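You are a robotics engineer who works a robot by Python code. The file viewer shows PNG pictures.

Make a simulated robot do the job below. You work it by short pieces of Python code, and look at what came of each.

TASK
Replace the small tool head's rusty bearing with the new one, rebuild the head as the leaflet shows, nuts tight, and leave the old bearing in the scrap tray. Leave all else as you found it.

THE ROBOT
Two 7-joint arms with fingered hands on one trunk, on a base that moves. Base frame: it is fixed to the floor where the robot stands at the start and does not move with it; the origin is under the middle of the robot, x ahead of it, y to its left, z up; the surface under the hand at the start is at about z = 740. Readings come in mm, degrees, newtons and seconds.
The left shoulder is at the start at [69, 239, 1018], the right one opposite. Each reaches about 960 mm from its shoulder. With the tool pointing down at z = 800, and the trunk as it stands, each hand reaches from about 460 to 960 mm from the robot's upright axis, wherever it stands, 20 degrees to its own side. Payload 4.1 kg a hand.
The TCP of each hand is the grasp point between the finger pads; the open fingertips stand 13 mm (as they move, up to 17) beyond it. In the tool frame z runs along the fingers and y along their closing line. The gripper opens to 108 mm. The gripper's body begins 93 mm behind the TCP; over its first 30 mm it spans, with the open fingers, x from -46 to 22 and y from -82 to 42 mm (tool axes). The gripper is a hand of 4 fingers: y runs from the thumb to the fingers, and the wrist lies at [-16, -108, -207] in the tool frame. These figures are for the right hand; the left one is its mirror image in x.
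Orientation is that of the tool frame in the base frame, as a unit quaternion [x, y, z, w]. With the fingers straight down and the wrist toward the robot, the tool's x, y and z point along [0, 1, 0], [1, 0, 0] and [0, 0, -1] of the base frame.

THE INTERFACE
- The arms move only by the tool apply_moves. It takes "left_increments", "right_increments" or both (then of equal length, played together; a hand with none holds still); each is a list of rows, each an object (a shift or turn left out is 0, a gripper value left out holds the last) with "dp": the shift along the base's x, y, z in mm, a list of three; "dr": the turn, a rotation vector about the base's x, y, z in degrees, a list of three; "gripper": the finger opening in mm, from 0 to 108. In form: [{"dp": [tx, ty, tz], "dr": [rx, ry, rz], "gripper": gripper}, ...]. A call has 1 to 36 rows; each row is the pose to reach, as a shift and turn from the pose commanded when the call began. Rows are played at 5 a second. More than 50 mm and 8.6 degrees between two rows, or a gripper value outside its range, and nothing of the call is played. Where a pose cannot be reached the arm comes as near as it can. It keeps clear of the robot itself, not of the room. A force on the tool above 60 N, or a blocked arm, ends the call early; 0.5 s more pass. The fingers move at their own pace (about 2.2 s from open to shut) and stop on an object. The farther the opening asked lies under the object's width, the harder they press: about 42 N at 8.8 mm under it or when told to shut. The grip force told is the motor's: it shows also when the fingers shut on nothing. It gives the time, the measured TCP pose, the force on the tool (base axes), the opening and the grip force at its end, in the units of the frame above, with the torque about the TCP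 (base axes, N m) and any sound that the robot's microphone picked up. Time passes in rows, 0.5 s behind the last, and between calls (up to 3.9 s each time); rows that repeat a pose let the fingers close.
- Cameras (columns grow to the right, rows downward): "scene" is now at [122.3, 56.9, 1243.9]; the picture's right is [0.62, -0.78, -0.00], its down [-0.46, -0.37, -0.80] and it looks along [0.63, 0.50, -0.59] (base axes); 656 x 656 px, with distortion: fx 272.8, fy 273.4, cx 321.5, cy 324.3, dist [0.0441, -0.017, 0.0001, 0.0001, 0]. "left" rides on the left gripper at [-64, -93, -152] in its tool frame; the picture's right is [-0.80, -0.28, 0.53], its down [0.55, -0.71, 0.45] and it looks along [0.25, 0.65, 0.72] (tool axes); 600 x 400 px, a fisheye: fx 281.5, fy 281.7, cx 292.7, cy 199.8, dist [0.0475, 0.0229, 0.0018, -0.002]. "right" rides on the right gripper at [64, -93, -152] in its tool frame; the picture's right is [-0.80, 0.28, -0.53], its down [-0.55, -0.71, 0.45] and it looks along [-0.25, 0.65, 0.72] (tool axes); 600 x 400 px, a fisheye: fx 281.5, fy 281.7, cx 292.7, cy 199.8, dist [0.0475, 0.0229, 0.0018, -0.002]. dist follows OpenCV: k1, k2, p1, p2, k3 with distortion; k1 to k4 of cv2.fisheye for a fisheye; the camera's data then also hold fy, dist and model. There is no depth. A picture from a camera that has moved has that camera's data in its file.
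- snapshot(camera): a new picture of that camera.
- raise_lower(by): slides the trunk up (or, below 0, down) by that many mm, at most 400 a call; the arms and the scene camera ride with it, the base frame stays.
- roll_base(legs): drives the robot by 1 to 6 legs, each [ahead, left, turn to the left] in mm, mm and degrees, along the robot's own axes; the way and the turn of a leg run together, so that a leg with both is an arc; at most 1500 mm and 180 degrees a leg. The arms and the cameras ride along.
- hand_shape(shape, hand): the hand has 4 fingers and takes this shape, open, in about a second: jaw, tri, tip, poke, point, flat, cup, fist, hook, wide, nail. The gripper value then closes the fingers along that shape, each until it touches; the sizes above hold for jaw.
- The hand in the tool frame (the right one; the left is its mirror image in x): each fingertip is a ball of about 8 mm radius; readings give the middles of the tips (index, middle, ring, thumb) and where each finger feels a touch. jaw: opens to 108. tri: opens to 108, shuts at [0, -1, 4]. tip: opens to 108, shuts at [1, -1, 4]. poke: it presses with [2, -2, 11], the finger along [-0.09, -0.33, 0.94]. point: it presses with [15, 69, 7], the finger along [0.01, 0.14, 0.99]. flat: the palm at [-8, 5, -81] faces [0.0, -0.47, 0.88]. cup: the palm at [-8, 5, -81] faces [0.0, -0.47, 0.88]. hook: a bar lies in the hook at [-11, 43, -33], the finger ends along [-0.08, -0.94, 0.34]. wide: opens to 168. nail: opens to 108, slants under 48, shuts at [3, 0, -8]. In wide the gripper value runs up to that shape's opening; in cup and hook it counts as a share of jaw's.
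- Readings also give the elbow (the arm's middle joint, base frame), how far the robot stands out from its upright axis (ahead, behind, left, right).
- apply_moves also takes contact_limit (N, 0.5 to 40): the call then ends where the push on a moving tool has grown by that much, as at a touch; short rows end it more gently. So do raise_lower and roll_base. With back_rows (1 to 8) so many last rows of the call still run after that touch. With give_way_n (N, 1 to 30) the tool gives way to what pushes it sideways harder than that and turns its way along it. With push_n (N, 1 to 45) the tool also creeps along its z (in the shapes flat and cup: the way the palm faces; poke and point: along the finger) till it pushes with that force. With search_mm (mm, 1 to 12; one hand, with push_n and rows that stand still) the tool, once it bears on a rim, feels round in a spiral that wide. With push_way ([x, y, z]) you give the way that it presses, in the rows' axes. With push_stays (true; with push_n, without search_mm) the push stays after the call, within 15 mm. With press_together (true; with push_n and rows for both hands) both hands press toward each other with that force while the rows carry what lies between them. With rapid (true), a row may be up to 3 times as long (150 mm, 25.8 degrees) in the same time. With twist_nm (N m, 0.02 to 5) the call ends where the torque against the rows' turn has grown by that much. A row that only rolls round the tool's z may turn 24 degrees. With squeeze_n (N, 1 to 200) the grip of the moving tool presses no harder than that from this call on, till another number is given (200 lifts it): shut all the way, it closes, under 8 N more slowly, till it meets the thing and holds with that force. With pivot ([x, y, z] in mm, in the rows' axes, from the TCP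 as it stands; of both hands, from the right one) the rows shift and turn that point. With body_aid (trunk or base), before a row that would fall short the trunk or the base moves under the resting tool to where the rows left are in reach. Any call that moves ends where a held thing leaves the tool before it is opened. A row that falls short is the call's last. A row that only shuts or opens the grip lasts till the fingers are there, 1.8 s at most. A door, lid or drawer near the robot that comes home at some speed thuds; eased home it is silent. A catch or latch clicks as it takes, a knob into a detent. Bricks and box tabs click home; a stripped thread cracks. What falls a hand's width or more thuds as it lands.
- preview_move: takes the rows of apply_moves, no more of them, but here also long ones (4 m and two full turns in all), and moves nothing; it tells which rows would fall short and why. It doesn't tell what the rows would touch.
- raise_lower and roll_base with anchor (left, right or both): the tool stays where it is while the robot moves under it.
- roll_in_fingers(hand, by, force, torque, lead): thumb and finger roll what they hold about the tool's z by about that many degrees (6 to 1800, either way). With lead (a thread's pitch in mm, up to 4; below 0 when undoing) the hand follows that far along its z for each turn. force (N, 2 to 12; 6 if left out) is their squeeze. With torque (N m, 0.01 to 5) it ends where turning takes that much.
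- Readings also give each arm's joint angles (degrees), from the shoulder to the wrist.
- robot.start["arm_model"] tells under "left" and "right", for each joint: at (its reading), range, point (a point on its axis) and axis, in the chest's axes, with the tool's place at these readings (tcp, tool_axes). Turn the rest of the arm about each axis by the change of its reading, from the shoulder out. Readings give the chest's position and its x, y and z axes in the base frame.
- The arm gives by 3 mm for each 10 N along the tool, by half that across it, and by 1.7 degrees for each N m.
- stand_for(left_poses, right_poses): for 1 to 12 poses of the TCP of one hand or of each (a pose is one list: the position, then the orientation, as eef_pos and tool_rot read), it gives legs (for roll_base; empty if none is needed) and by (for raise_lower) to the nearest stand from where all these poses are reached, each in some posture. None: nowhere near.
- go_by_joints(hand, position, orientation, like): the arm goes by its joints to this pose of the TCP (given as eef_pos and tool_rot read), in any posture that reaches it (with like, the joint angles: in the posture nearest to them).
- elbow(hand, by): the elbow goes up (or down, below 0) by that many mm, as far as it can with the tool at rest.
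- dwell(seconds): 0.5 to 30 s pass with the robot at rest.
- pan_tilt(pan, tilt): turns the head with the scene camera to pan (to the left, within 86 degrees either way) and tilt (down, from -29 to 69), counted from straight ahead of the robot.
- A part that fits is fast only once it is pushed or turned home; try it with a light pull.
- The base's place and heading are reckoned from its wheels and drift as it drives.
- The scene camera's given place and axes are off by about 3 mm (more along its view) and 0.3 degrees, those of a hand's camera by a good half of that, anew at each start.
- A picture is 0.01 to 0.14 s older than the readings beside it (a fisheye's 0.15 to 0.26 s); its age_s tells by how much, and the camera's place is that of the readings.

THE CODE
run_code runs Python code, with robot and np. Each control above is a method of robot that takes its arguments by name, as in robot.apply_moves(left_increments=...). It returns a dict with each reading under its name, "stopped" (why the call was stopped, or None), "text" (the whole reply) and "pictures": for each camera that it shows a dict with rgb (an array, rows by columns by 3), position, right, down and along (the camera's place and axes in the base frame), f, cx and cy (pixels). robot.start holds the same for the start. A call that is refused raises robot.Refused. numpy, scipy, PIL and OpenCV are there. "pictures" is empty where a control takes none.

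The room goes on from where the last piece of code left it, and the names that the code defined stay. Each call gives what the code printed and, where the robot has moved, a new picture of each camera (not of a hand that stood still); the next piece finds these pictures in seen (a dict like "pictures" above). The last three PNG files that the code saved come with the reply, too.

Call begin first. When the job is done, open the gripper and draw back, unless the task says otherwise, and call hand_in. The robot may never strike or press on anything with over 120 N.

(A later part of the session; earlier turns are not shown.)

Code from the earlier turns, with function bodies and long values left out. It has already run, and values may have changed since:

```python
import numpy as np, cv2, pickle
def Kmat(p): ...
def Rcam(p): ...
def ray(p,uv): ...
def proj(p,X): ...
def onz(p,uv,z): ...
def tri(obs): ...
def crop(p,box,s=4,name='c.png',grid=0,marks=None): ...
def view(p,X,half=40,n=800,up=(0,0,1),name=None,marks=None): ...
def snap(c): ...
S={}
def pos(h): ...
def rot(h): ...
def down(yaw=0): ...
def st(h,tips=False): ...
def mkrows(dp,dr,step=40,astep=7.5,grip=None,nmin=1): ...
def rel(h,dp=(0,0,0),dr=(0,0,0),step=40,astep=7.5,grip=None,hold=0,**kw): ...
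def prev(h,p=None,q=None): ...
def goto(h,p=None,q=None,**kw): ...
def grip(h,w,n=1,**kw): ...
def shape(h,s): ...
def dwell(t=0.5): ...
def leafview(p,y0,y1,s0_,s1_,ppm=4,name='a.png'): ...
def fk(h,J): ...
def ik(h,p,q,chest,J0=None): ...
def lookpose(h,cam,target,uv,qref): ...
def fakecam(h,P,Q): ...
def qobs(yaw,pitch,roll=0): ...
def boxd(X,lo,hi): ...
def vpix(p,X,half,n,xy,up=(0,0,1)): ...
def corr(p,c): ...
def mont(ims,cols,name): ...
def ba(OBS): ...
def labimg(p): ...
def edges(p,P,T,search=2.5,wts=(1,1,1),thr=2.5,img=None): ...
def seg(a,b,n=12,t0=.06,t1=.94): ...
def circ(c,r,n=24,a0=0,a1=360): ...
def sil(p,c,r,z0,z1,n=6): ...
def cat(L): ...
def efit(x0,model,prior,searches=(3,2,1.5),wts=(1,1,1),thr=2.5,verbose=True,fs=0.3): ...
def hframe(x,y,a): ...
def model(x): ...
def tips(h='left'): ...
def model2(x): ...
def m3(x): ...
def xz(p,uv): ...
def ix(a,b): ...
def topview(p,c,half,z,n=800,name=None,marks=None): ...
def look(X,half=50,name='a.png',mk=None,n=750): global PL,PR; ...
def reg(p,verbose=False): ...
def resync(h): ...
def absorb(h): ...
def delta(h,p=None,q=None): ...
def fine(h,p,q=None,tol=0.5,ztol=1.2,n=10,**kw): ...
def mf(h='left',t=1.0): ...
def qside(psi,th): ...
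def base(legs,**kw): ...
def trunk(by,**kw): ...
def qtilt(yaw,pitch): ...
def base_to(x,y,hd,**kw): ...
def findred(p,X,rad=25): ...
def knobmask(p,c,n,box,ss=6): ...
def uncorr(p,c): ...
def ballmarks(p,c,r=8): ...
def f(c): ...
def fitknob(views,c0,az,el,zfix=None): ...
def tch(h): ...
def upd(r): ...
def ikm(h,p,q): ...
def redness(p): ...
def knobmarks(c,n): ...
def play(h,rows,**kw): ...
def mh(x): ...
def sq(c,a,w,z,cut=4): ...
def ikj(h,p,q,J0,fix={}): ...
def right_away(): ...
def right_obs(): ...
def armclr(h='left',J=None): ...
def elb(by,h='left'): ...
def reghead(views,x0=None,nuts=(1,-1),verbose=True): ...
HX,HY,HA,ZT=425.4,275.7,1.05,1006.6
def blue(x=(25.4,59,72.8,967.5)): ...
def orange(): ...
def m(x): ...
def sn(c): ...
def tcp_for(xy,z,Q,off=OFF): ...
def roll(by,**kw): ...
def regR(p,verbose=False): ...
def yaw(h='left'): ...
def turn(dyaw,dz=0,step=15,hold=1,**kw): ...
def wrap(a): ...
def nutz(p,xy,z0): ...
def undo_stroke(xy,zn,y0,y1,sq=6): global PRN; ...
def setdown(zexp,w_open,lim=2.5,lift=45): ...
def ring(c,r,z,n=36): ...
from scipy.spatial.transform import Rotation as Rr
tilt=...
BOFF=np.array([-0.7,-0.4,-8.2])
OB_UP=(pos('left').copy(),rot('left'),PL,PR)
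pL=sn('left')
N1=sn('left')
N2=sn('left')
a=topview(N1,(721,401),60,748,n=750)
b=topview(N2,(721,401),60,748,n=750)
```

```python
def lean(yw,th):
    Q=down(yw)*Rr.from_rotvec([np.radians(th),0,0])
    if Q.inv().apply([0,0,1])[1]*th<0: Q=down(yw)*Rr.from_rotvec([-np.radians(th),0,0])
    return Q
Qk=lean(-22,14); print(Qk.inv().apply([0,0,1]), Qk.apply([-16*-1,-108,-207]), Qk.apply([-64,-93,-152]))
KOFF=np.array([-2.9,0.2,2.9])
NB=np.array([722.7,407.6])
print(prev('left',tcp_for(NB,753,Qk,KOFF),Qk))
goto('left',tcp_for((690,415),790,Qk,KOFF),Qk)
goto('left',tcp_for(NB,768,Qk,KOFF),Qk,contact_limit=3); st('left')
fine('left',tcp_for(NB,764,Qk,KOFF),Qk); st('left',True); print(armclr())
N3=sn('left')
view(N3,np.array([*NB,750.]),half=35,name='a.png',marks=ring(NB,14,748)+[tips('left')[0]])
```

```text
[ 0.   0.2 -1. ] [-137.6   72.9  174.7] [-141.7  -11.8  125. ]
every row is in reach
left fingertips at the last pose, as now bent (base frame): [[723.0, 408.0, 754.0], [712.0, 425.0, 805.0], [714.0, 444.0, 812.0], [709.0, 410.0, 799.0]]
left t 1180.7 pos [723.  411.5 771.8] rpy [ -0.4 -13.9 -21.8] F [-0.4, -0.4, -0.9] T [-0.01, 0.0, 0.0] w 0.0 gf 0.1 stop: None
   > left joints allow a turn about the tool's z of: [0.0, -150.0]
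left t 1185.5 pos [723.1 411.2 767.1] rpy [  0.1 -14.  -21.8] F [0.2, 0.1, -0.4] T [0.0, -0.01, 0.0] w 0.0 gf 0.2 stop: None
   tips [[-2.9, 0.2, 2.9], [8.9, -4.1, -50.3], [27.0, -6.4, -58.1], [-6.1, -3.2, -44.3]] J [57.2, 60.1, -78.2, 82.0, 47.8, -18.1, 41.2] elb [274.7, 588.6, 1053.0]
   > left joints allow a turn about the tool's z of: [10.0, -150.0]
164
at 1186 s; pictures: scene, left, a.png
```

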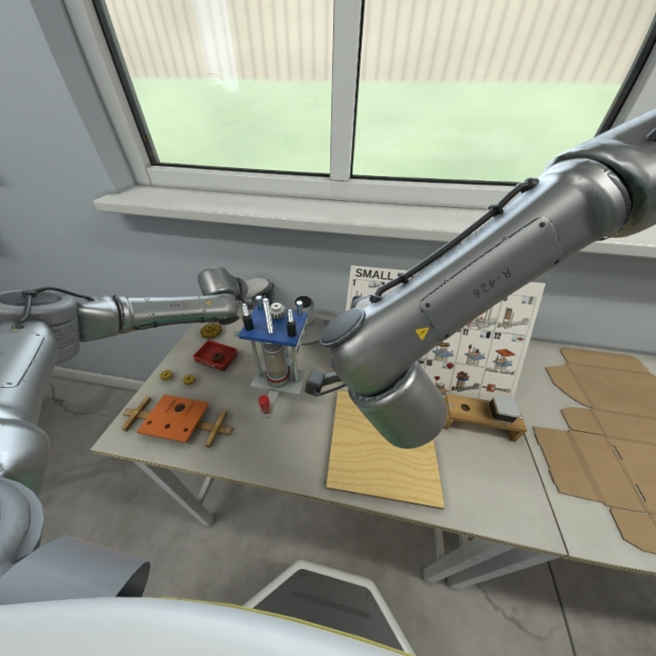

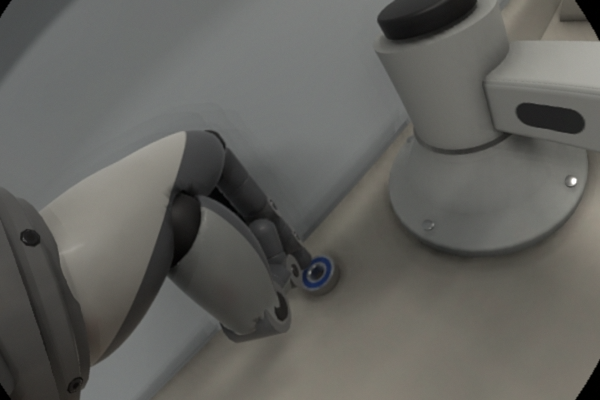

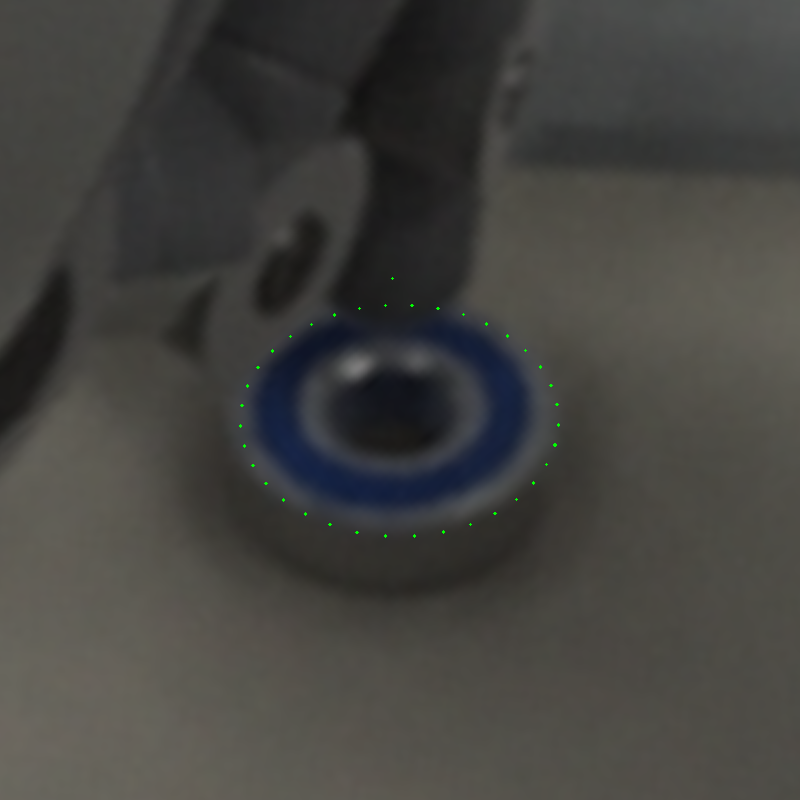

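```python
rel('left',(0,0,-7),step=3)
play('left',[{'dp':[0,0,0]}]*12,push_n=2,push_way=[0,0,-1]); st('left',True)
d=np.array([668,427.])-NB
play('left',[{'dp':[d[0]*k/12,d[1]*k/12,0]} for k in range(1,13)],push_n=2,push_way=[0,0,-1]); st('left',True)
rel('left',(0,0,35),step=12); st('left'); print(armclr())
N4=sn('left')
topview(N4,(668,427),45,748,name='a.png')
```

```text
left t 1189.1 pos [723.  411.1 760.4] rpy [  0.1 -14.1 -21.9] F [-1.1, 0.3, 2.2] T [-0.01, -0.01, 0.0] w 0.0 gf 0.1 stop: None
   tips [[-2.9, 0.2, 2.9], [8.9, -4.1, -50.3], [27.0, -6.4, -58.1], [-6.1, -3.2, -44.3]] J [56.2, 59.5, -77.7, 81.3, 47.0, -17.6, 41.2] elb [276.5, 591.4, 1044.1]
   > left_mean force: [-0.03, 0.08, 2.11]
   > left_touch: [[-6.3, 3.8, 11.1], -, -, -]
   > right_mean force: [0.02, -0.02, -0.09]
   > left joints allow a turn about the tool's z of: [10.0, -150.0]
left t 1192.1 pos [667.8 428.6 759.2] rpy [  0.1 -14.  -21.8] F [0.3, 0.2, 1.2] T [0.01, 0.03, -0.01] w 0.0 gf 0.0 stop: None
   tips [[-2.8, -2.3, 2.4], [8.9, -4.1, -50.3], [27.0, -6.4, -58.1], [-6.0, -4.4, -43.9]] J [47.6, 66.1, -71.0, 92.0, 38.1, -20.0, 46.3] elb [220.8, 627.8, 1039.5]
   > left_touch: [[-4.5, -1.5, 8.7], -, -, -]
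   > left joints allow a turn about the tool's z of: [10.0, -190.0]
left t 1193.1 pos [666.3 430.  792.8] rpy [  0.1 -14.  -21.8] F [0.5, -0.1, 0.5] T [-0.02, 0.07, 0.03] w 0.0 gf 0.1 stop: None
   > left joints allow a turn about the tool's z of: [10.0, -160.0]
161
at 1193 s; pictures: scene, left, a.png
```

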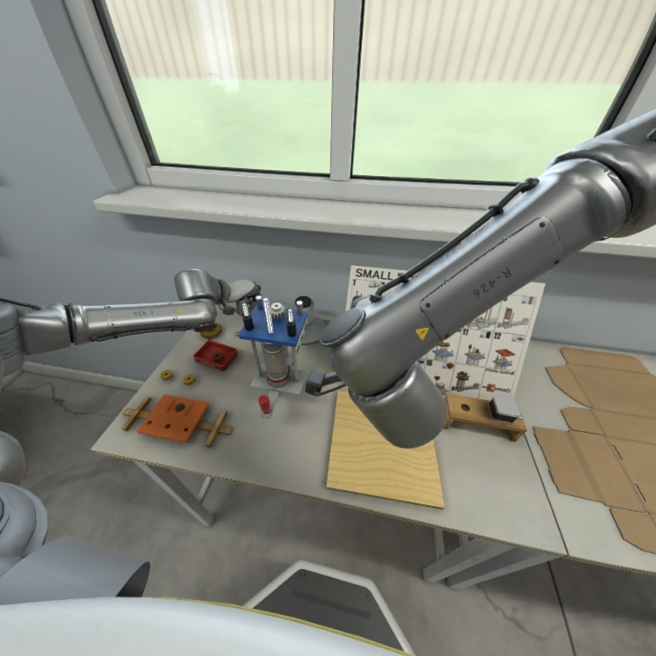

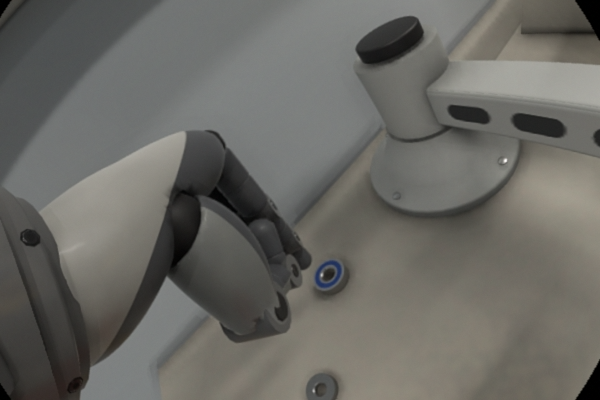

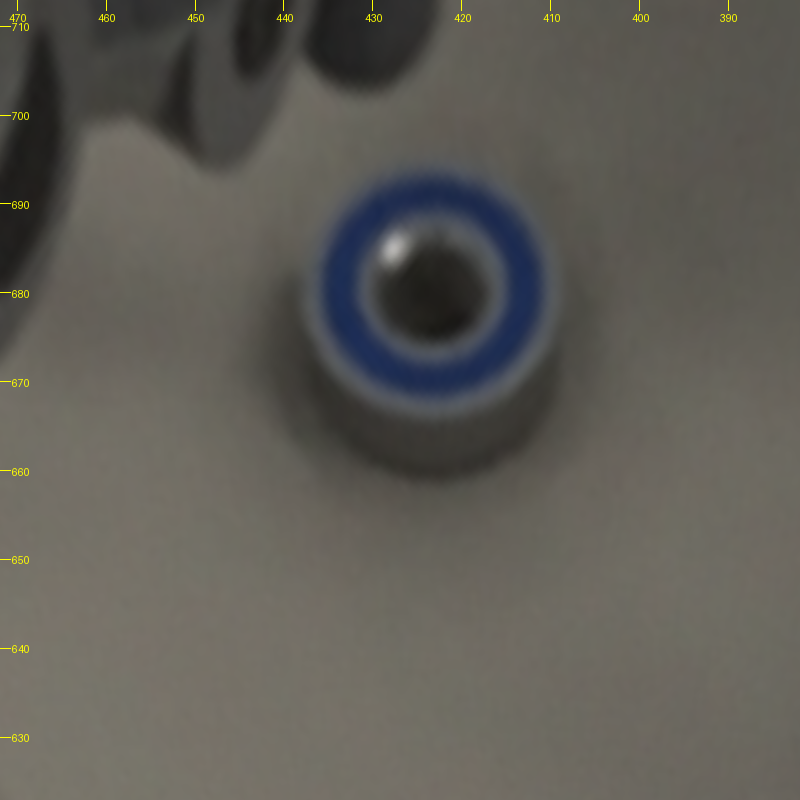

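```python
NB=np.array([680.5,423.3])
Qn=tilt(-15,14)
print(prev('left',tcp_for(NB,749,Qn,BOFF),Qn))
goto('left',tcp_for((670,425),810,Qn,BOFF),Qn)
shape('left','nail'); grip('left',42,n=3)
goto('left',tcp_for(NB,780,Qn,BOFF),Qn,contact_limit=4)
fine('left',tcp_for(NB,772,Qn,BOFF),Qn); st('left',True); print(armclr())
N5=sn('left')
a=topview(N4,NB,25,749,n=750,marks=ring(NB,14,749)+ring(NB,14,740)); b=topview(N5,NB,25,749,n=750,marks=ring(NB,14,749)+ring(NB,14,740))
mont([a,b],2,'a.png')
```

```text
every row is in reach
left fingertips at the last pose, as now bent (base frame): [[679.0, 419.0, 738.0], [682.0, 444.0, 787.0], [684.0, 464.0, 791.0], [679.0, 428.0, 784.0]]
left t 1204.3 pos [681.3 421.7 763.4] rpy [-13.9  -0.  -15.1] F [0.0, 0.6, 0.1] T [-0.01, 0.0, 0.01] w 42.6 gf 0.0 stop: None
   tips [[-1.9, 27.8, -8.9], [8.9, -4.1, -50.3], [26.6, -6.9, -58.8], [1.5, -28.9, -9.2]] J [66.2, 63.2, -85.5, 82.2, 90.1, -26.1, 22.1] elb [285.8, 592.4, 1100.9]
   > left joints allow a turn about the tool's z of: [0.0, 0.0]
192
at 1204 s; pictures: scene, left, a.png
```

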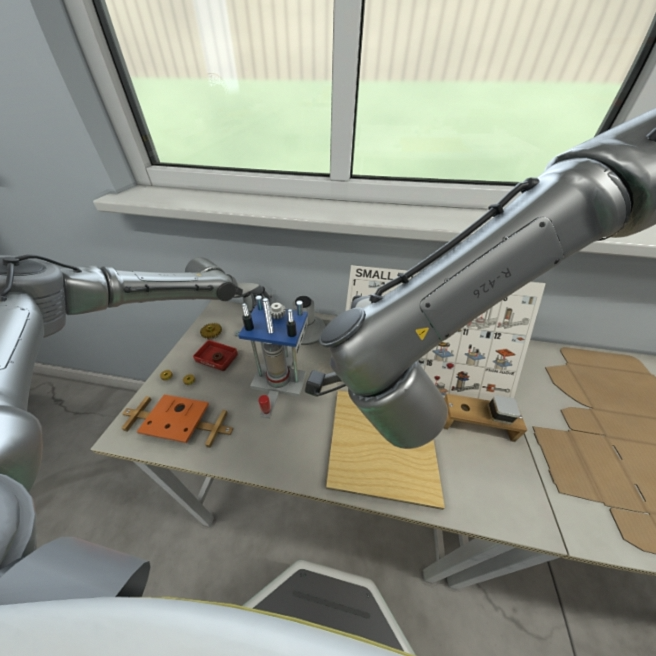

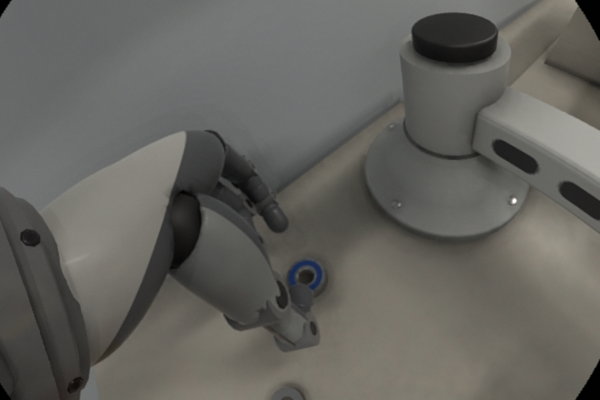

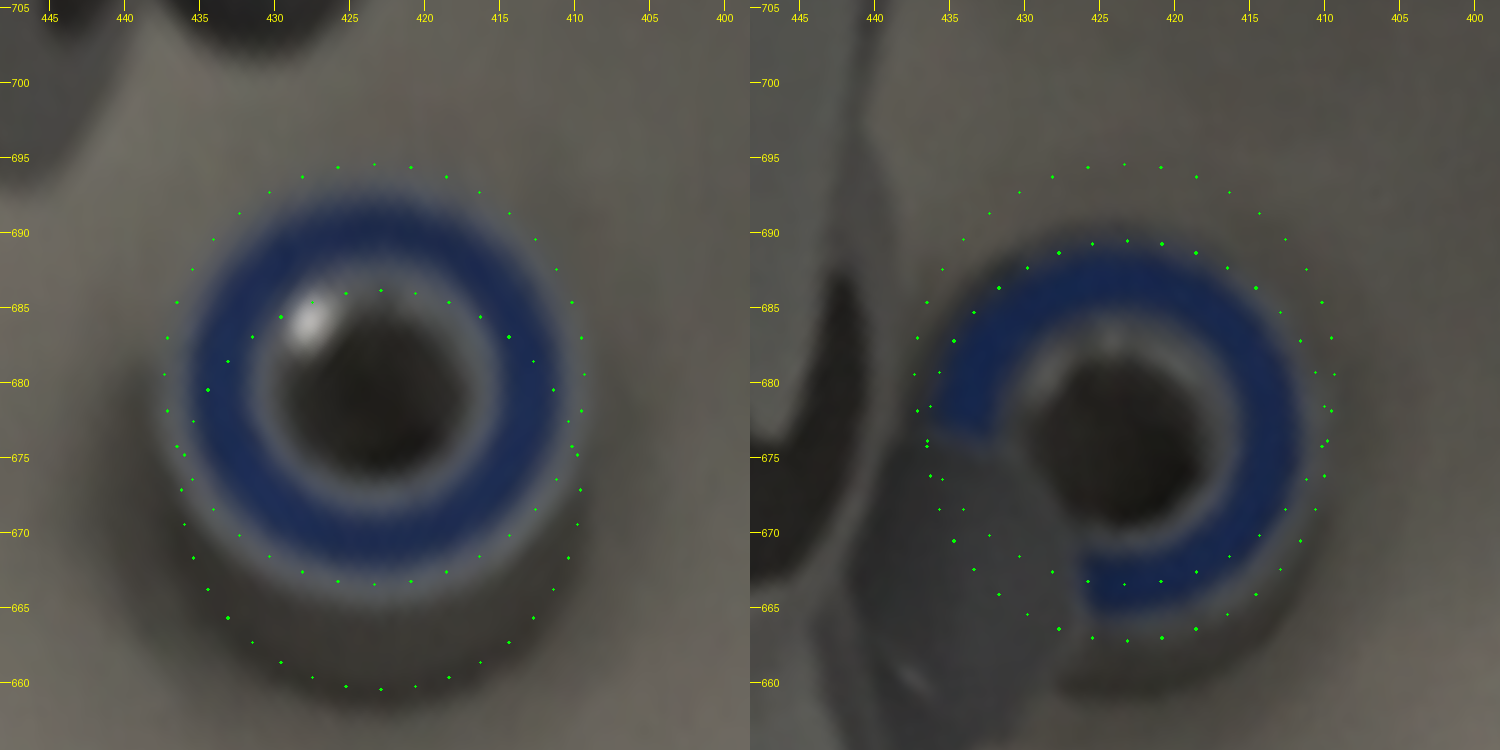

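```python
NB=np.array([676.5,423.8])
goto('left',tcp_for(NB,765,Qn,BOFF),Qn)
goto('left',tcp_for(NB,756,Qn,BOFF),Qn,contact_limit=3)
fine('left',tcp_for(NB,756,Qn,BOFF),Qn); st('left',True)
N6=sn('left')
tp=tips('left')
topview(N6,NB,35,749,n=800,name='a.png',marks=ring(NB,14,749)+[np.array([*tp[0][:2],749]),np.array([*tp[3][:2],749])])
print(tp)
```

```text
left t 1208.6 pos [676.1 422.2 747.4] rpy [-14.2   0.4 -14.8] F [0.6, 0.1, 0.6] T [-0.03, -0.01, -0.03] w 42.6 gf 0.0 stop: None
   tips [[-1.9, 27.8, -8.9], [8.9, -4.1, -50.3], [26.6, -6.9, -58.8], [1.5, -28.9, -9.2]] J [64.7, 62.6, -85.5, 81.6, 89.4, -25.2, 22.4] elb [285.5, 590.6, 1090.0]
   > left joints allow a turn about the tool's z of: [0.0, 0.0]
[[703.1 415.4 756.3]
 [677.8 443.5 794. ]
 [680.  462.8 797.9]
 [649.2 433.2 756.1]]
at 1209 s; pictures: scene, left, a.png
```

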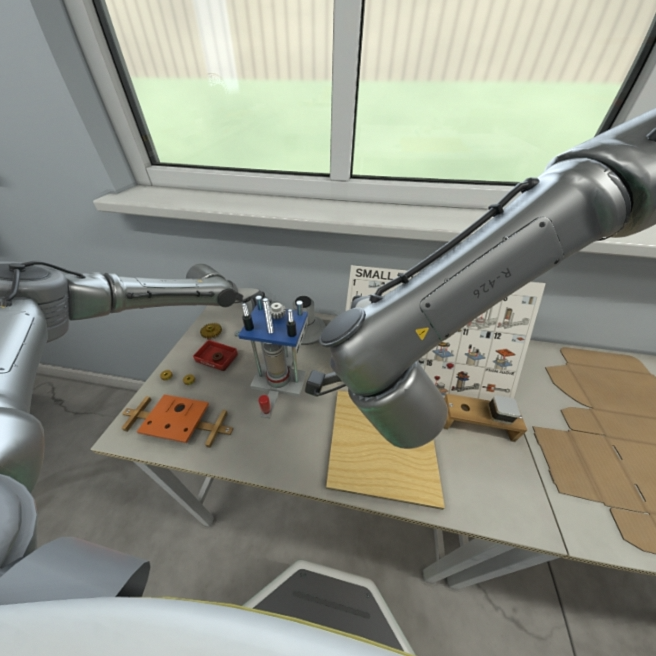

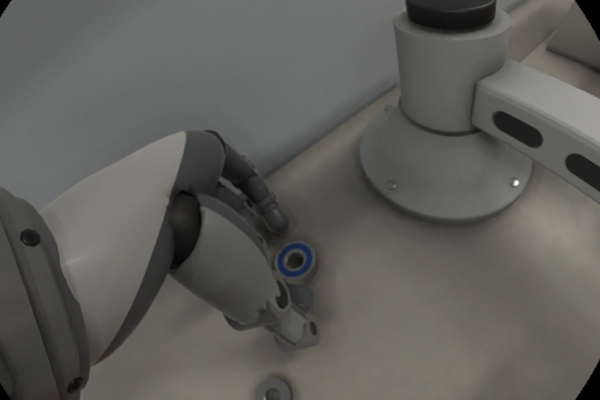

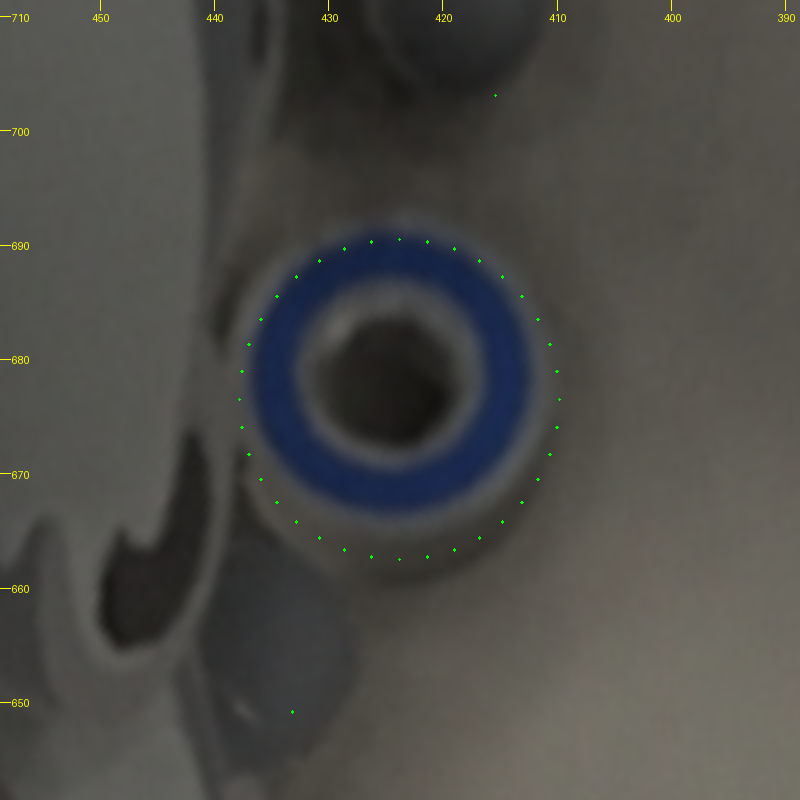

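```python
BOFF=np.array([-1.1,-0.2,-8.2])
NB=np.array([678.2,424.7])
fine('left',tcp_for(NB,756,Qn,BOFF),Qn); st('left')
p0=pos('left')
way=[((678,423,800),-15),((600,460,930),-50),((480,440,1085),-140),((440,330,1085),-200),((425.2,277.2,1065),-225)]
rows=[{'dp':list(map(float,np.array(p)-p0)),'dr':[0,0,float(y+15)]} for p,y in way]
r=robot.preview_move(left_increments=rows); print(r['text'][:900])
```

```text
left t 1209.2 pos [678.1 423.7 747.8] rpy [-14.2  -0.1 -14.8] F [0.4, 0.3, -0.3] T [0.01, -0.01, 0.01] w 42.6 gf 0.1 stop: None
   > left_mean force: [-0.18, 0.52, -0.01]
   > right_mean force: [-0.18, -0.15, 0.05]
   > left joints allow a turn about the tool's z of: [0.0, 0.0]
every row is in reach
left fingertips at the last pose, as now bent (base frame): [[405.0, 296.0, 1074.0], [413.0, 259.0, 1113.0], [402.0, 243.0, 1116.0], [444.0, 254.0, 1074.0]]
at 1209 s; pictures: scene
```

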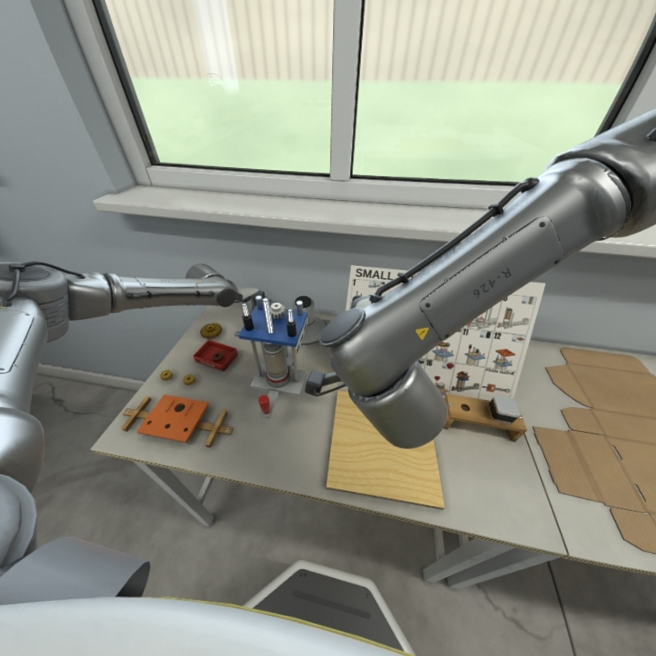

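```python
play('left',[{'dp':[0,0,0]}]*14,push_n=3.5,push_way=[0,0,-1]); st('left',True)
play('left',[{'gripper':0}]*6,push_n=3.5,push_way=[0,0,-1],squeeze_n=5); st('left',True)
play('left',[{'dp':[0,0,z]} for z in (4,10,20,20)]); st('left',True)
N7=sn('left')
def inhand(p,P,Q,c=(-1.1,0,-9.5),half=25,n=700,mk=None):
    X=P+Q.apply(c)
    return topview(p,X[:2],half,X[2],n=n,marks=(ring(X[:2],14,X[2]) if mk is None else mk))
a=crop(OB_UP[2],(255,220,330,295),s=10,name='c.png'); b=crop(N7,(255,220,330,295),s=10,name='c.png')
mont([a,b],2,'a.png')
```

```text
left t 1212.2 pos [678.4 424.4 742.1] rpy [-14.2   0.  -14.8] F [-0.6, -0.4, 3.2] T [0.06, 0.06, -0.01] w 42.0 gf 0.0 stop: None
   tips [[-1.9, 27.8, -8.9], [8.9, -4.1, -50.3], [26.6, -6.9, -58.8], [1.5, -28.9, -9.2]] J [64.0, 62.0, -85.2, 80.6, 89.4, -24.6, 21.7] elb [286.0, 590.4, 1086.4]
   > left_mean force: [-0.49, -0.18, 2.6]
   > left_touch: [-, -, -, [6.9, -23.8, -1.1]]
   > right_mean force: [-0.01, 0.04, -0.1]
   > left joints allow a turn about the tool's z of: [0.0, 0.0]
left t 1213.9 pos [679.  424.8 739.3] rpy [-14.2  -0.2 -14.8] F [0.4, 0.9, 4.2] T [0.0, -0.07, 0.03] w 24.3 gf 5.3 stop: None
   tips [[-1.3, 19.3, -8.1], [8.6, -4.3, -56.9], [26.4, -6.4, -65.1], [0.4, -20.8, -9.4]] J [63.9, 61.9, -85.2, 80.6, 89.2, -24.3, 21.7] elb [280.2, 590.3, 1085.7]
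   > left_mean force: [0.35, 0.12, 2.91]
   > left_touch: [[-0.2, 14.0, -5.2], -, -, [0.1, -12.4, -8.4]]
   > right_mean force: [-0.22, 0.09, 0.07]
   > left joints allow a turn about the tool's z of: [0.0, 0.0]
left t 1215.0 pos [677.5 424.  758.5] rpy [-14.2  -0.1 -14.8] F [1.1, 0.1, 0.7] T [0.0, -0.03, -0.01] w 24.2 gf 3.4 stop: None
   tips [[-1.3, 19.3, -8.1], [8.4, -2.8, -58.5], [27.4, -6.1, -66.9], [0.4, -20.8, -9.4]] J [65.1, 63.6, -84.7, 82.7, 88.8, -25.9, 22.9] elb [282.4, 599.0, 1096.9]
   > left_touch: [[-2.2, 12.5, -8.4], -, -, [-0.1, -12.6, -7.8]]
   > left joints allow a turn about the tool's z of: [0.0, 0.0]
at 1215 s; pictures: scene, left, c.png, a.png
```

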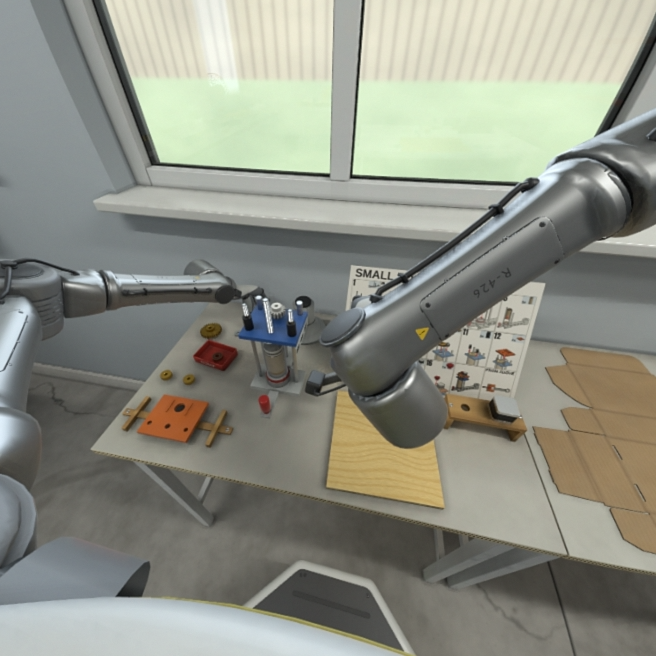

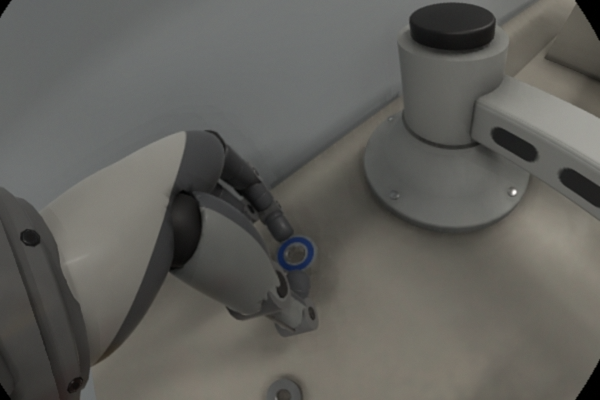

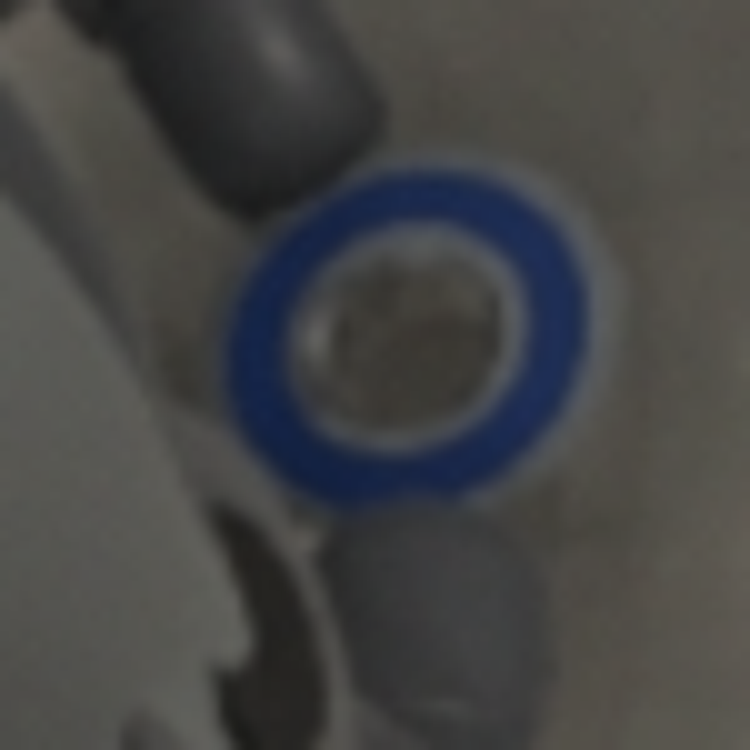

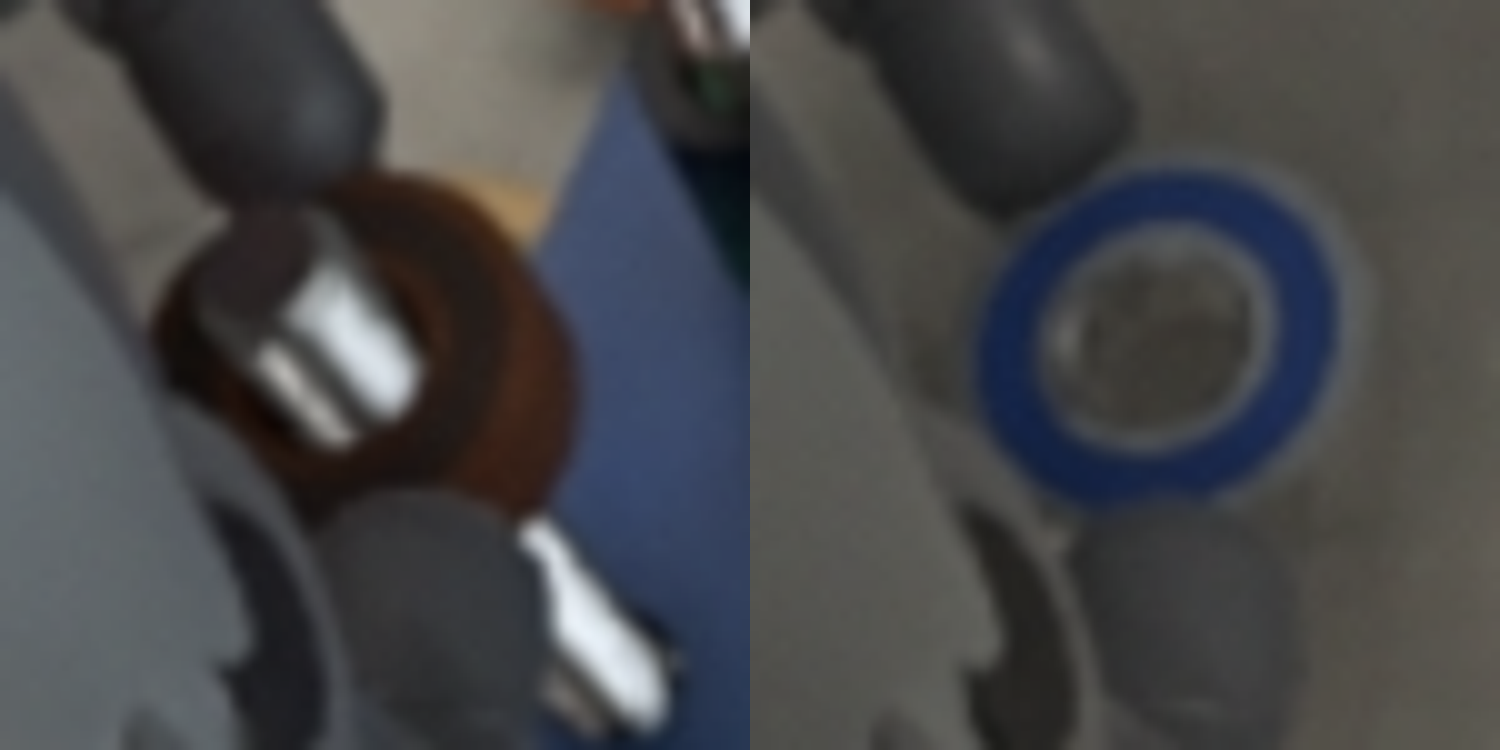

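```python
import cv2
from scipy.optimize import least_squares
from scipy.ndimage import map_coordinates, gaussian_filter
def blueness(p):
    im=p['rgb'].astype(float)
    return gaussian_filter((im[...,2]-im[...,0])/(im.sum(2)+20),0.5)
def ringpts(p,c,nrm,r,n=48):
    nrm=np.array(nrm)/np.linalg.norm(nrm); a=np.cross(nrm,[1,0,0]); a/=np.linalg.norm(a); b=np.cross(nrm,a)
    t=np.linspace(0,2*np.pi,n,endpoint=False)
    return np.array([c+r*(np.cos(x)*a+np.sin(x)*b) for x in t])
def P2(p,X): return np.array([proj(p,x) for x in X]).reshape(-1,2)
def fitring(p,c0,rm=10.4,free_r=False,fixn=False,n=48):
    B=blueness(p); c=np.array(c0,float); nr=np.array([0,0,1.]); r=rm
    for it in range(5):
        rs=np.linspace(r-5.5,r+5.5,45)
        U=np.array([P2(p,ringpts(p,c,nr,rr,n)) for rr in rs])
        V=map_coordinates(B,[U[...,1],U[...,0]],order=1)
        base=np.percentile(V,20); pk=V.max(0); good=pk-base>0.75*np.median(pk-base)
        W=np.clip(V-(base+0.35*(pk-base))[None,:],0,None)
        wd=(W>0).sum(0); good&=np.abs(wd-np.median(wd))<0.3*np.median(wd)
        obs=(U*W[...,None]).sum(0)/(W.sum(0)[:,None]+1e-9)
        def res(x):
            cc=x[:3]; nn=np.array([0,0,1.]) if fixn else np.array([x[3],x[4],1]); nn=nn/np.linalg.norm(nn); rr=r
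            if free_r: cc=np.array([x[0],x[1],c0[2]]); rr=x[2]
            D=P2(p,ringpts(p,cc,nn,rr,180))
            out=[]
            for o in obs[good]:
                k=np.argmin(((D-o)**2).sum(1)); t=D[(k+1)%180]-D[k-1]; t/=np.linalg.norm(t)
                out.append(t[0]*(o-D[k])[1]-t[1]*(o-D[k])[0])
            return np.array(out)
        x0=np.array([c[0],c[1],r if free_r else c[2],nr[0]/nr[2],nr[1]/nr[2]])
        s=least_squares(res,x0,loss='soft_l1',f_scale=0.2,diff_step=None,x_scale=[1,1,1,.1,.1])
        x=s.x
        if free_r: c=np.array([x[0],x[1],c0[2]]); r=x[2]
        else: c=x[:3]
        if not fixn: nr=np.array([x[3],x[4],1]); nr/=np.linalg.norm(nr)
    return c,nr,r,good.sum(),np.std(s.fun)
np.set_printoptions(precision=2,suppress=True)
print(fitring(N6,(679,424.7,747),free_r=True))
print(fitring(N6,(679,424.7,747),free_r=True,fixn=True))
P7,Q7=pos('left'),rot('left')
c,nr,r,g,e=fitring(N7,P7+Q7.apply([-4,0,-10]),rm=10.5); print(c,nr,r,g,e,'tool',Q7.inv().apply(c-P7))
```

```text
(array([679.94, 424.68, 747.  ]), array([-0.01,  0.01,  1.  ]), np.float64(10.324963731163004), np.int64(48), np.float64(0.03449346295909457))
(array([679.94, 424.67, 747.  ]), array([0., 0., 1.]), np.float64(10.34222420086678), np.int64(48), np.float64(0.047055096450765097))
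[681.48 422.01 763.74] [-0.01 -0.03  1.  ] 10.5 48 0.10870793573025017 tool [-2.16  4.37 -4.85]
at 1215 s; pictures: none, as the robot has not moved
```

```python
Po,Qo,pLo,pRo=OB_UP
mk=ring((HX,HY),14,1033.5)+ring((HX,HY),4.8,1048,16)
a=view(pLo,np.array([HX,HY,1033.5]),half=28,n=750,marks=mk)
Xo=Qo.inv().apply(np.array([HX,HY,1033.5])-Po); print('old in tool',Xo)
X7=P7+Q7.apply(Xo)
tp=tips('left')
b=view(N7,X7,half=28,n=750,marks=ring(X7[:2],14,X7[2])+[tp[0],tp[3]])
mont([a,b],2,'a.png')
for rm in (10.0,10.2,10.33):
    c,nr,r,g,e=fitring(N7,P7+Q7.apply([-4,0,-10]),rm=rm); print(rm,c,nr,'tool',Q7.inv().apply(c-P7))
print(pLo['position'],Qo.inv().apply(np.array(pLo['position'])-Po),Q7.inv().apply(np.array(N7['position'])-P7))
```

```text
old in tool [-1.4  -1.22 -9.44]
10.0 [676.81 421.97 771.45] [-0.01 -0.03  1.  ] tool [ -5.24  -0.12 -12.03]
10.2 [678.68 421.99 768.36] [-0.01 -0.03  1.  ] tool [-4.01  1.67 -9.16]
10.33 [679.89 421.99 766.35] [-0.01 -0.03  1.  ] tool [-3.21  2.84 -7.29]
[ 506.66  233.5  1189.69] [ -65.42  -89.05 -154.23] [ -66.69  -89.84 -155.6 ]
at 1215 s; pictures: a.png
```

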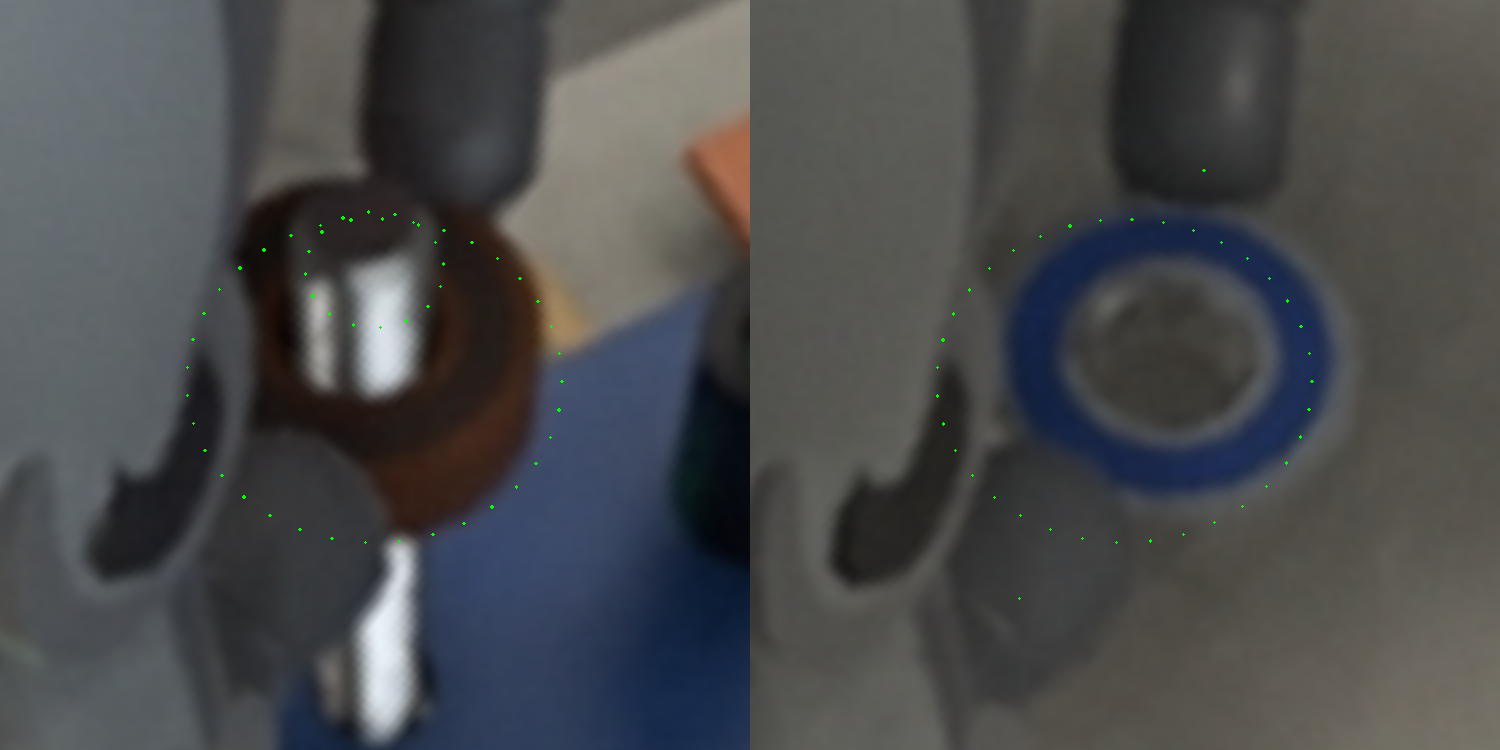

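```python
rel('left',(0,0,-12),step=6)
rel('left',(0,0,-7),step=1.5,contact_limit=2.5); st('left',True)
N8=sn('left'); c,nr,r,g,e=fitring(N8,pos('left')+np.array([2,-2,8]),rm=10.33); print(c,nr,c-pos('left'))
grip('left',40,n=3); st('left',True)
rel('left',(0,0,6),step=6); dwell(0.5)
N9=sn('left'); c,nr,r,g,e=fitring(N9,c,rm=10.33); print(c,nr,g,e,c-pos('left'))
print(fitring(N9,(c[0],c[1],747),free_r=True,fixn=True))
```

```text
left t 1217.4 pos [678.  423.3 740.9] rpy [-14.16  -0.12 -14.81] F [0.8, 0.5, 0.2] T [0.02, -0.01, 0.02] w 24.3 gf 3.1 stop: None
   tips [[-1.3, 19.3, -8.1], [8.4, -2.8, -58.5], [27.4, -6.1, -66.9], [0.4, -20.8, -9.4]] J [63.6, 61.9, -84.4, 80.6, 89.0, -24.9, 21.7] elb [284.2, 587.6, 1085.7]
   > left_touch: [[-2.0, 13.0, -8.5], -, -, [0.7, -14.1, -6.2]]
   > left joints allow a turn about the tool's z of: [0.0, 0.0]
[680.5  421.64 746.44] [-0.01 -0.    1.  ] [ 2.5  -1.66  5.54]
left t 1219.3 pos [677.6 423.4 740.6] rpy [-14.18   0.04 -14.83] F [-1.0, -0.4, -0.8] T [0.03, -0.01, -0.01] w 35.2 gf 0.1 stop: None
   tips [[-1.3, 23.4, -9.5], [9.1, -3.2, -56.8], [27.1, -6.7, -64.8], [-0.1, -23.8, -10.2]] J [63.6, 61.9, -84.5, 80.7, 88.9, -24.9, 21.8] elb [284.2, 587.6, 1085.7]
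   > left_mean force: [0.16, -0.08, 1.13]
   > left_touch: [-, -, -, [5.1, -17.8, -1.0]]
   > right_mean force: [-0.06, -0.07, -0.1]
   > left joints allow a turn about the tool's z of: [0.0, 0.0]
[681.   422.19 747.28] [0. 0. 1.] 48 0.048249565201840094 [ 3.6  -0.81  2.48]
(array([681.16, 422.19, 747.  ]), array([0., 0., 1.]), np.float64(10.34279388809348), np.int64(48), np.float64(0.050107060426368095))
at 1220 s; pictures: scene, left
```

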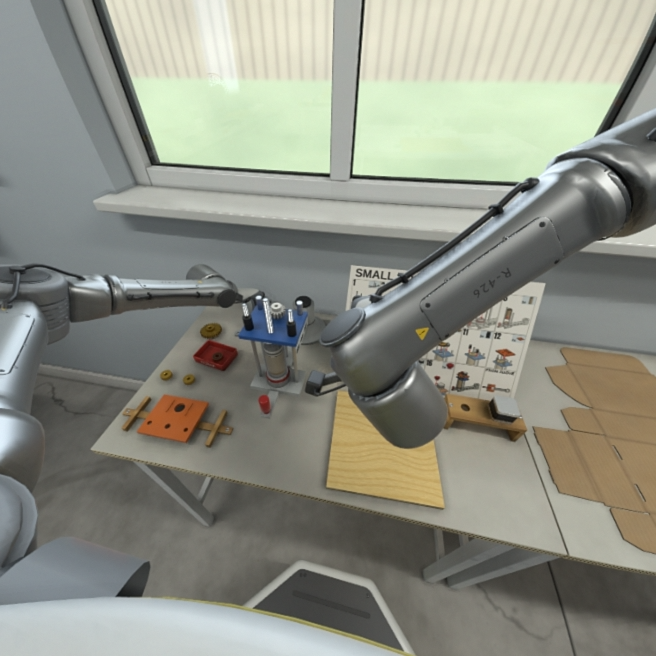

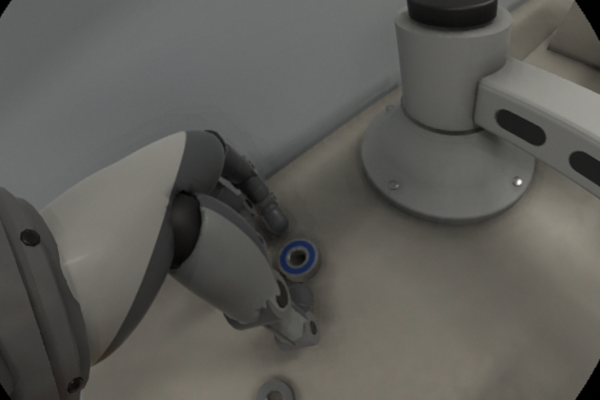

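```python
fine('left',np.array([677.7,420.1,745.5]),Qn,tol=0.45); st('left')
play('left',[{'dp':[0,0,0]}]*10,push_n=3.5,push_way=[0,0,-1]); st('left',True)
play('left',[{'gripper':0}]*6,push_n=3.5,push_way=[0,0,-1],squeeze_n=5); st('left',True)
play('left',[{'dp':[0,0,z]} for z in (4,10,20,20)]); st('left',True)
N7=sn('left'); P7,Q7=pos('left'),rot('left')
c,nr,r,g,e=fitring(N7,P7+Q7.apply([-1,2,-8]),rm=10.33); print(c,nr,g,e,c-P7,'tool',Q7.inv().apply(c-P7))
X7=P7+Q7.apply(Xo); tp=tips('left')
view(N7,X7,half=28,n=750,marks=ring(X7[:2],14,X7[2])+[tp[0],tp[3]],name='a.png')
```

```text
left t 1222.3 pos [677.8 419.9 744.7] rpy [-14.18  -0.02 -15.31] F [0.4, -0.6, -0.4] T [-0.01, -0.02, -0.01] w 40.9 gf 0.2 stop: None
   > left joints allow a turn about the tool's z of: [0.0, 0.0]
left t 1224.5 pos [679.7 419.  741.5] rpy [-13.94   0.12 -15.07] F [0.4, 0.5, 3.6] T [0.0, 0.0, 0.0] w 39.4 gf 0.0 stop: None
   tips [[-0.1, 27.5, -6.5], [8.5, -3.7, -51.2], [27.4, -7.7, -60.4], [1.4, -28.8, -9.5]] J [63.6, 61.7, -84.2, 80.8, 88.2, -25.2, 22.3] elb [285.0, 587.4, 1083.4]
   > left_mean force: [0.05, 0.14, 2.3]
   > left_touch: [[5.3, 23.7, 1.0], -, -, [6.3, -23.8, -0.4]]
   > right_mean force: [0.04, 0.23, -0.15]
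   > left joints allow a turn about the tool's z of: [0.0, 0.0]
left t 1226.2 pos [678.  419.3 740.2] rpy [-14.04   0.2  -15.01] F [0.4, 0.2, 2.4] T [-0.01, -0.03, 0.0] w 24.0 gf 5.3 stop: None
   tips [[-1.8, 18.9, -8.5], [8.6, -3.8, -57.3], [27.5, -7.8, -66.5], [0.0, -19.5, -8.8]] J [63.4, 61.7, -84.2, 80.8, 88.3, -25.3, 22.1] elb [285.0, 589.3, 1085.7]
   > left_mean force: [0.81, 0.02, 2.67]
   > left_touch: [[1.0, 13.5, -4.3], -, -, [-1.6, -12.7, -7.9]]
   > right_mean force: [0.09, -0.39, 0.06]
   > left joints allow a turn about the tool's z of: [0.0, 0.0]
left t 1227.3 pos [678.5 419.8 758.3] rpy [-14.06   0.36 -15.03] F [0.7, 0.7, -0.1] T [-0.03, 0.01, -0.02] w 22.9 gf 2.4 stop: None
   tips [[-2.0, 18.9, -7.4], [8.6, -3.8, -57.3], [27.1, -6.1, -66.9], [0.0, -19.5, -8.8]] J [64.6, 63.1, -83.7, 82.7, 88.1, -26.9, 23.3] elb [280.3, 593.9, 1095.7]
   > left_touch: [[0.2, 12.8, -7.5], -, -, [-0.9, -14.3, -8.0]]
   > left joints allow a turn about the tool's z of: [0.0, 0.0]
[683.23 421.9  761.07] [-0.03 -0.04  1.  ] 42 0.21132515358487955 [4.73 2.1  2.77] tool [ 2.48  4.   -3.5 ]
at 1227 s; pictures: scene, left, a.png
```

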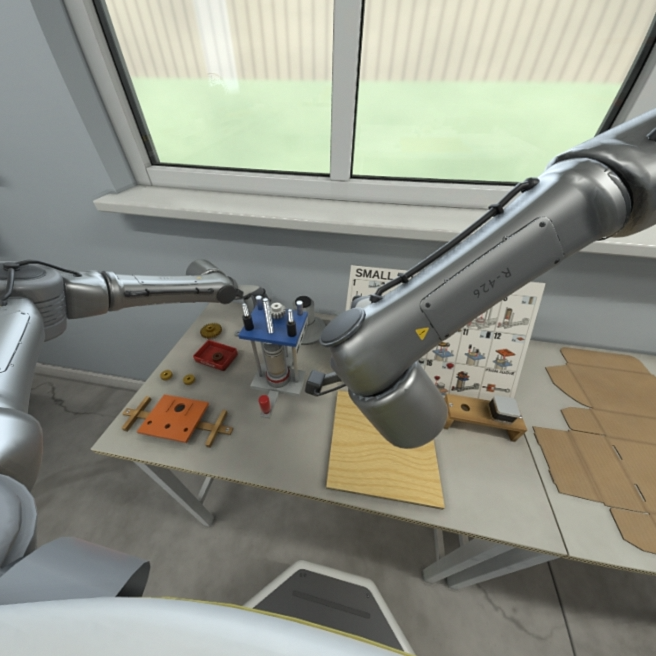

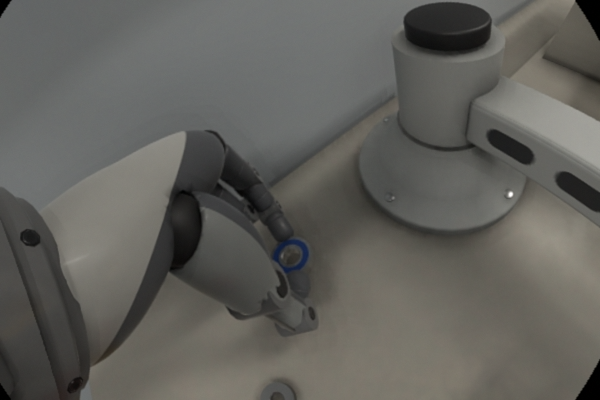

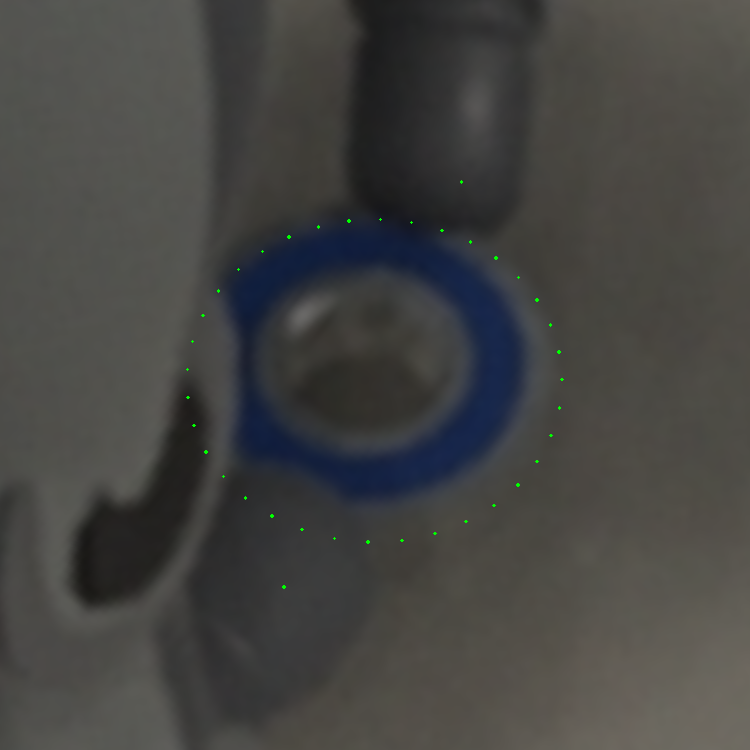

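```python
dwell(2.0); st('left',True)
N10=sn('left')
a=crop(N7,(255,220,330,295),s=10,name='c.png'); b=crop(N10,(255,220,330,295),s=10,name='c.png')
mont([a,b],2,'a.png')
P7,Q7=pos('left'),rot('left')
c,nr,r,g,e=fitring(N10,P7+Q7.apply([-1,2,-8]),rm=10.33); print(c,nr,g,e,c-P7,'tool',Q7.inv().apply(c-P7))
```

```text
left t 1229.3 pos [678.6 419.5 758.2] rpy [-14.13   0.27 -15.02] F [-0.1, 0.5, 0.4] T [-0.02, 0.01, 0.02] w 22.9 gf 2.7 stop: None
   tips [[-2.0, 18.9, -7.4], [8.6, -3.8, -57.3], [27.1, -7.0, -66.5], [0.0, -19.5, -8.8]] J [64.6, 63.1, -83.6, 82.7, 88.1, -26.9, 23.2] elb [282.6, 592.6, 1093.4]
   > left_mean force: [0.02, 0.08, -0.05]
   > left_touch: [[-1.0, 13.0, -7.7], -, -, [-1.5, -14.3, -8.9]]
   > right_mean force: [0.21, -0.14, -0.08]
[683.67 421.65 760.36] [-0.04 -0.05  1.  ] 43 0.24544683794043454 [5.07 2.15 2.16] tool [ 2.76  4.33 -2.94]
at 1229 s; pictures: scene, c.png, a.png
```

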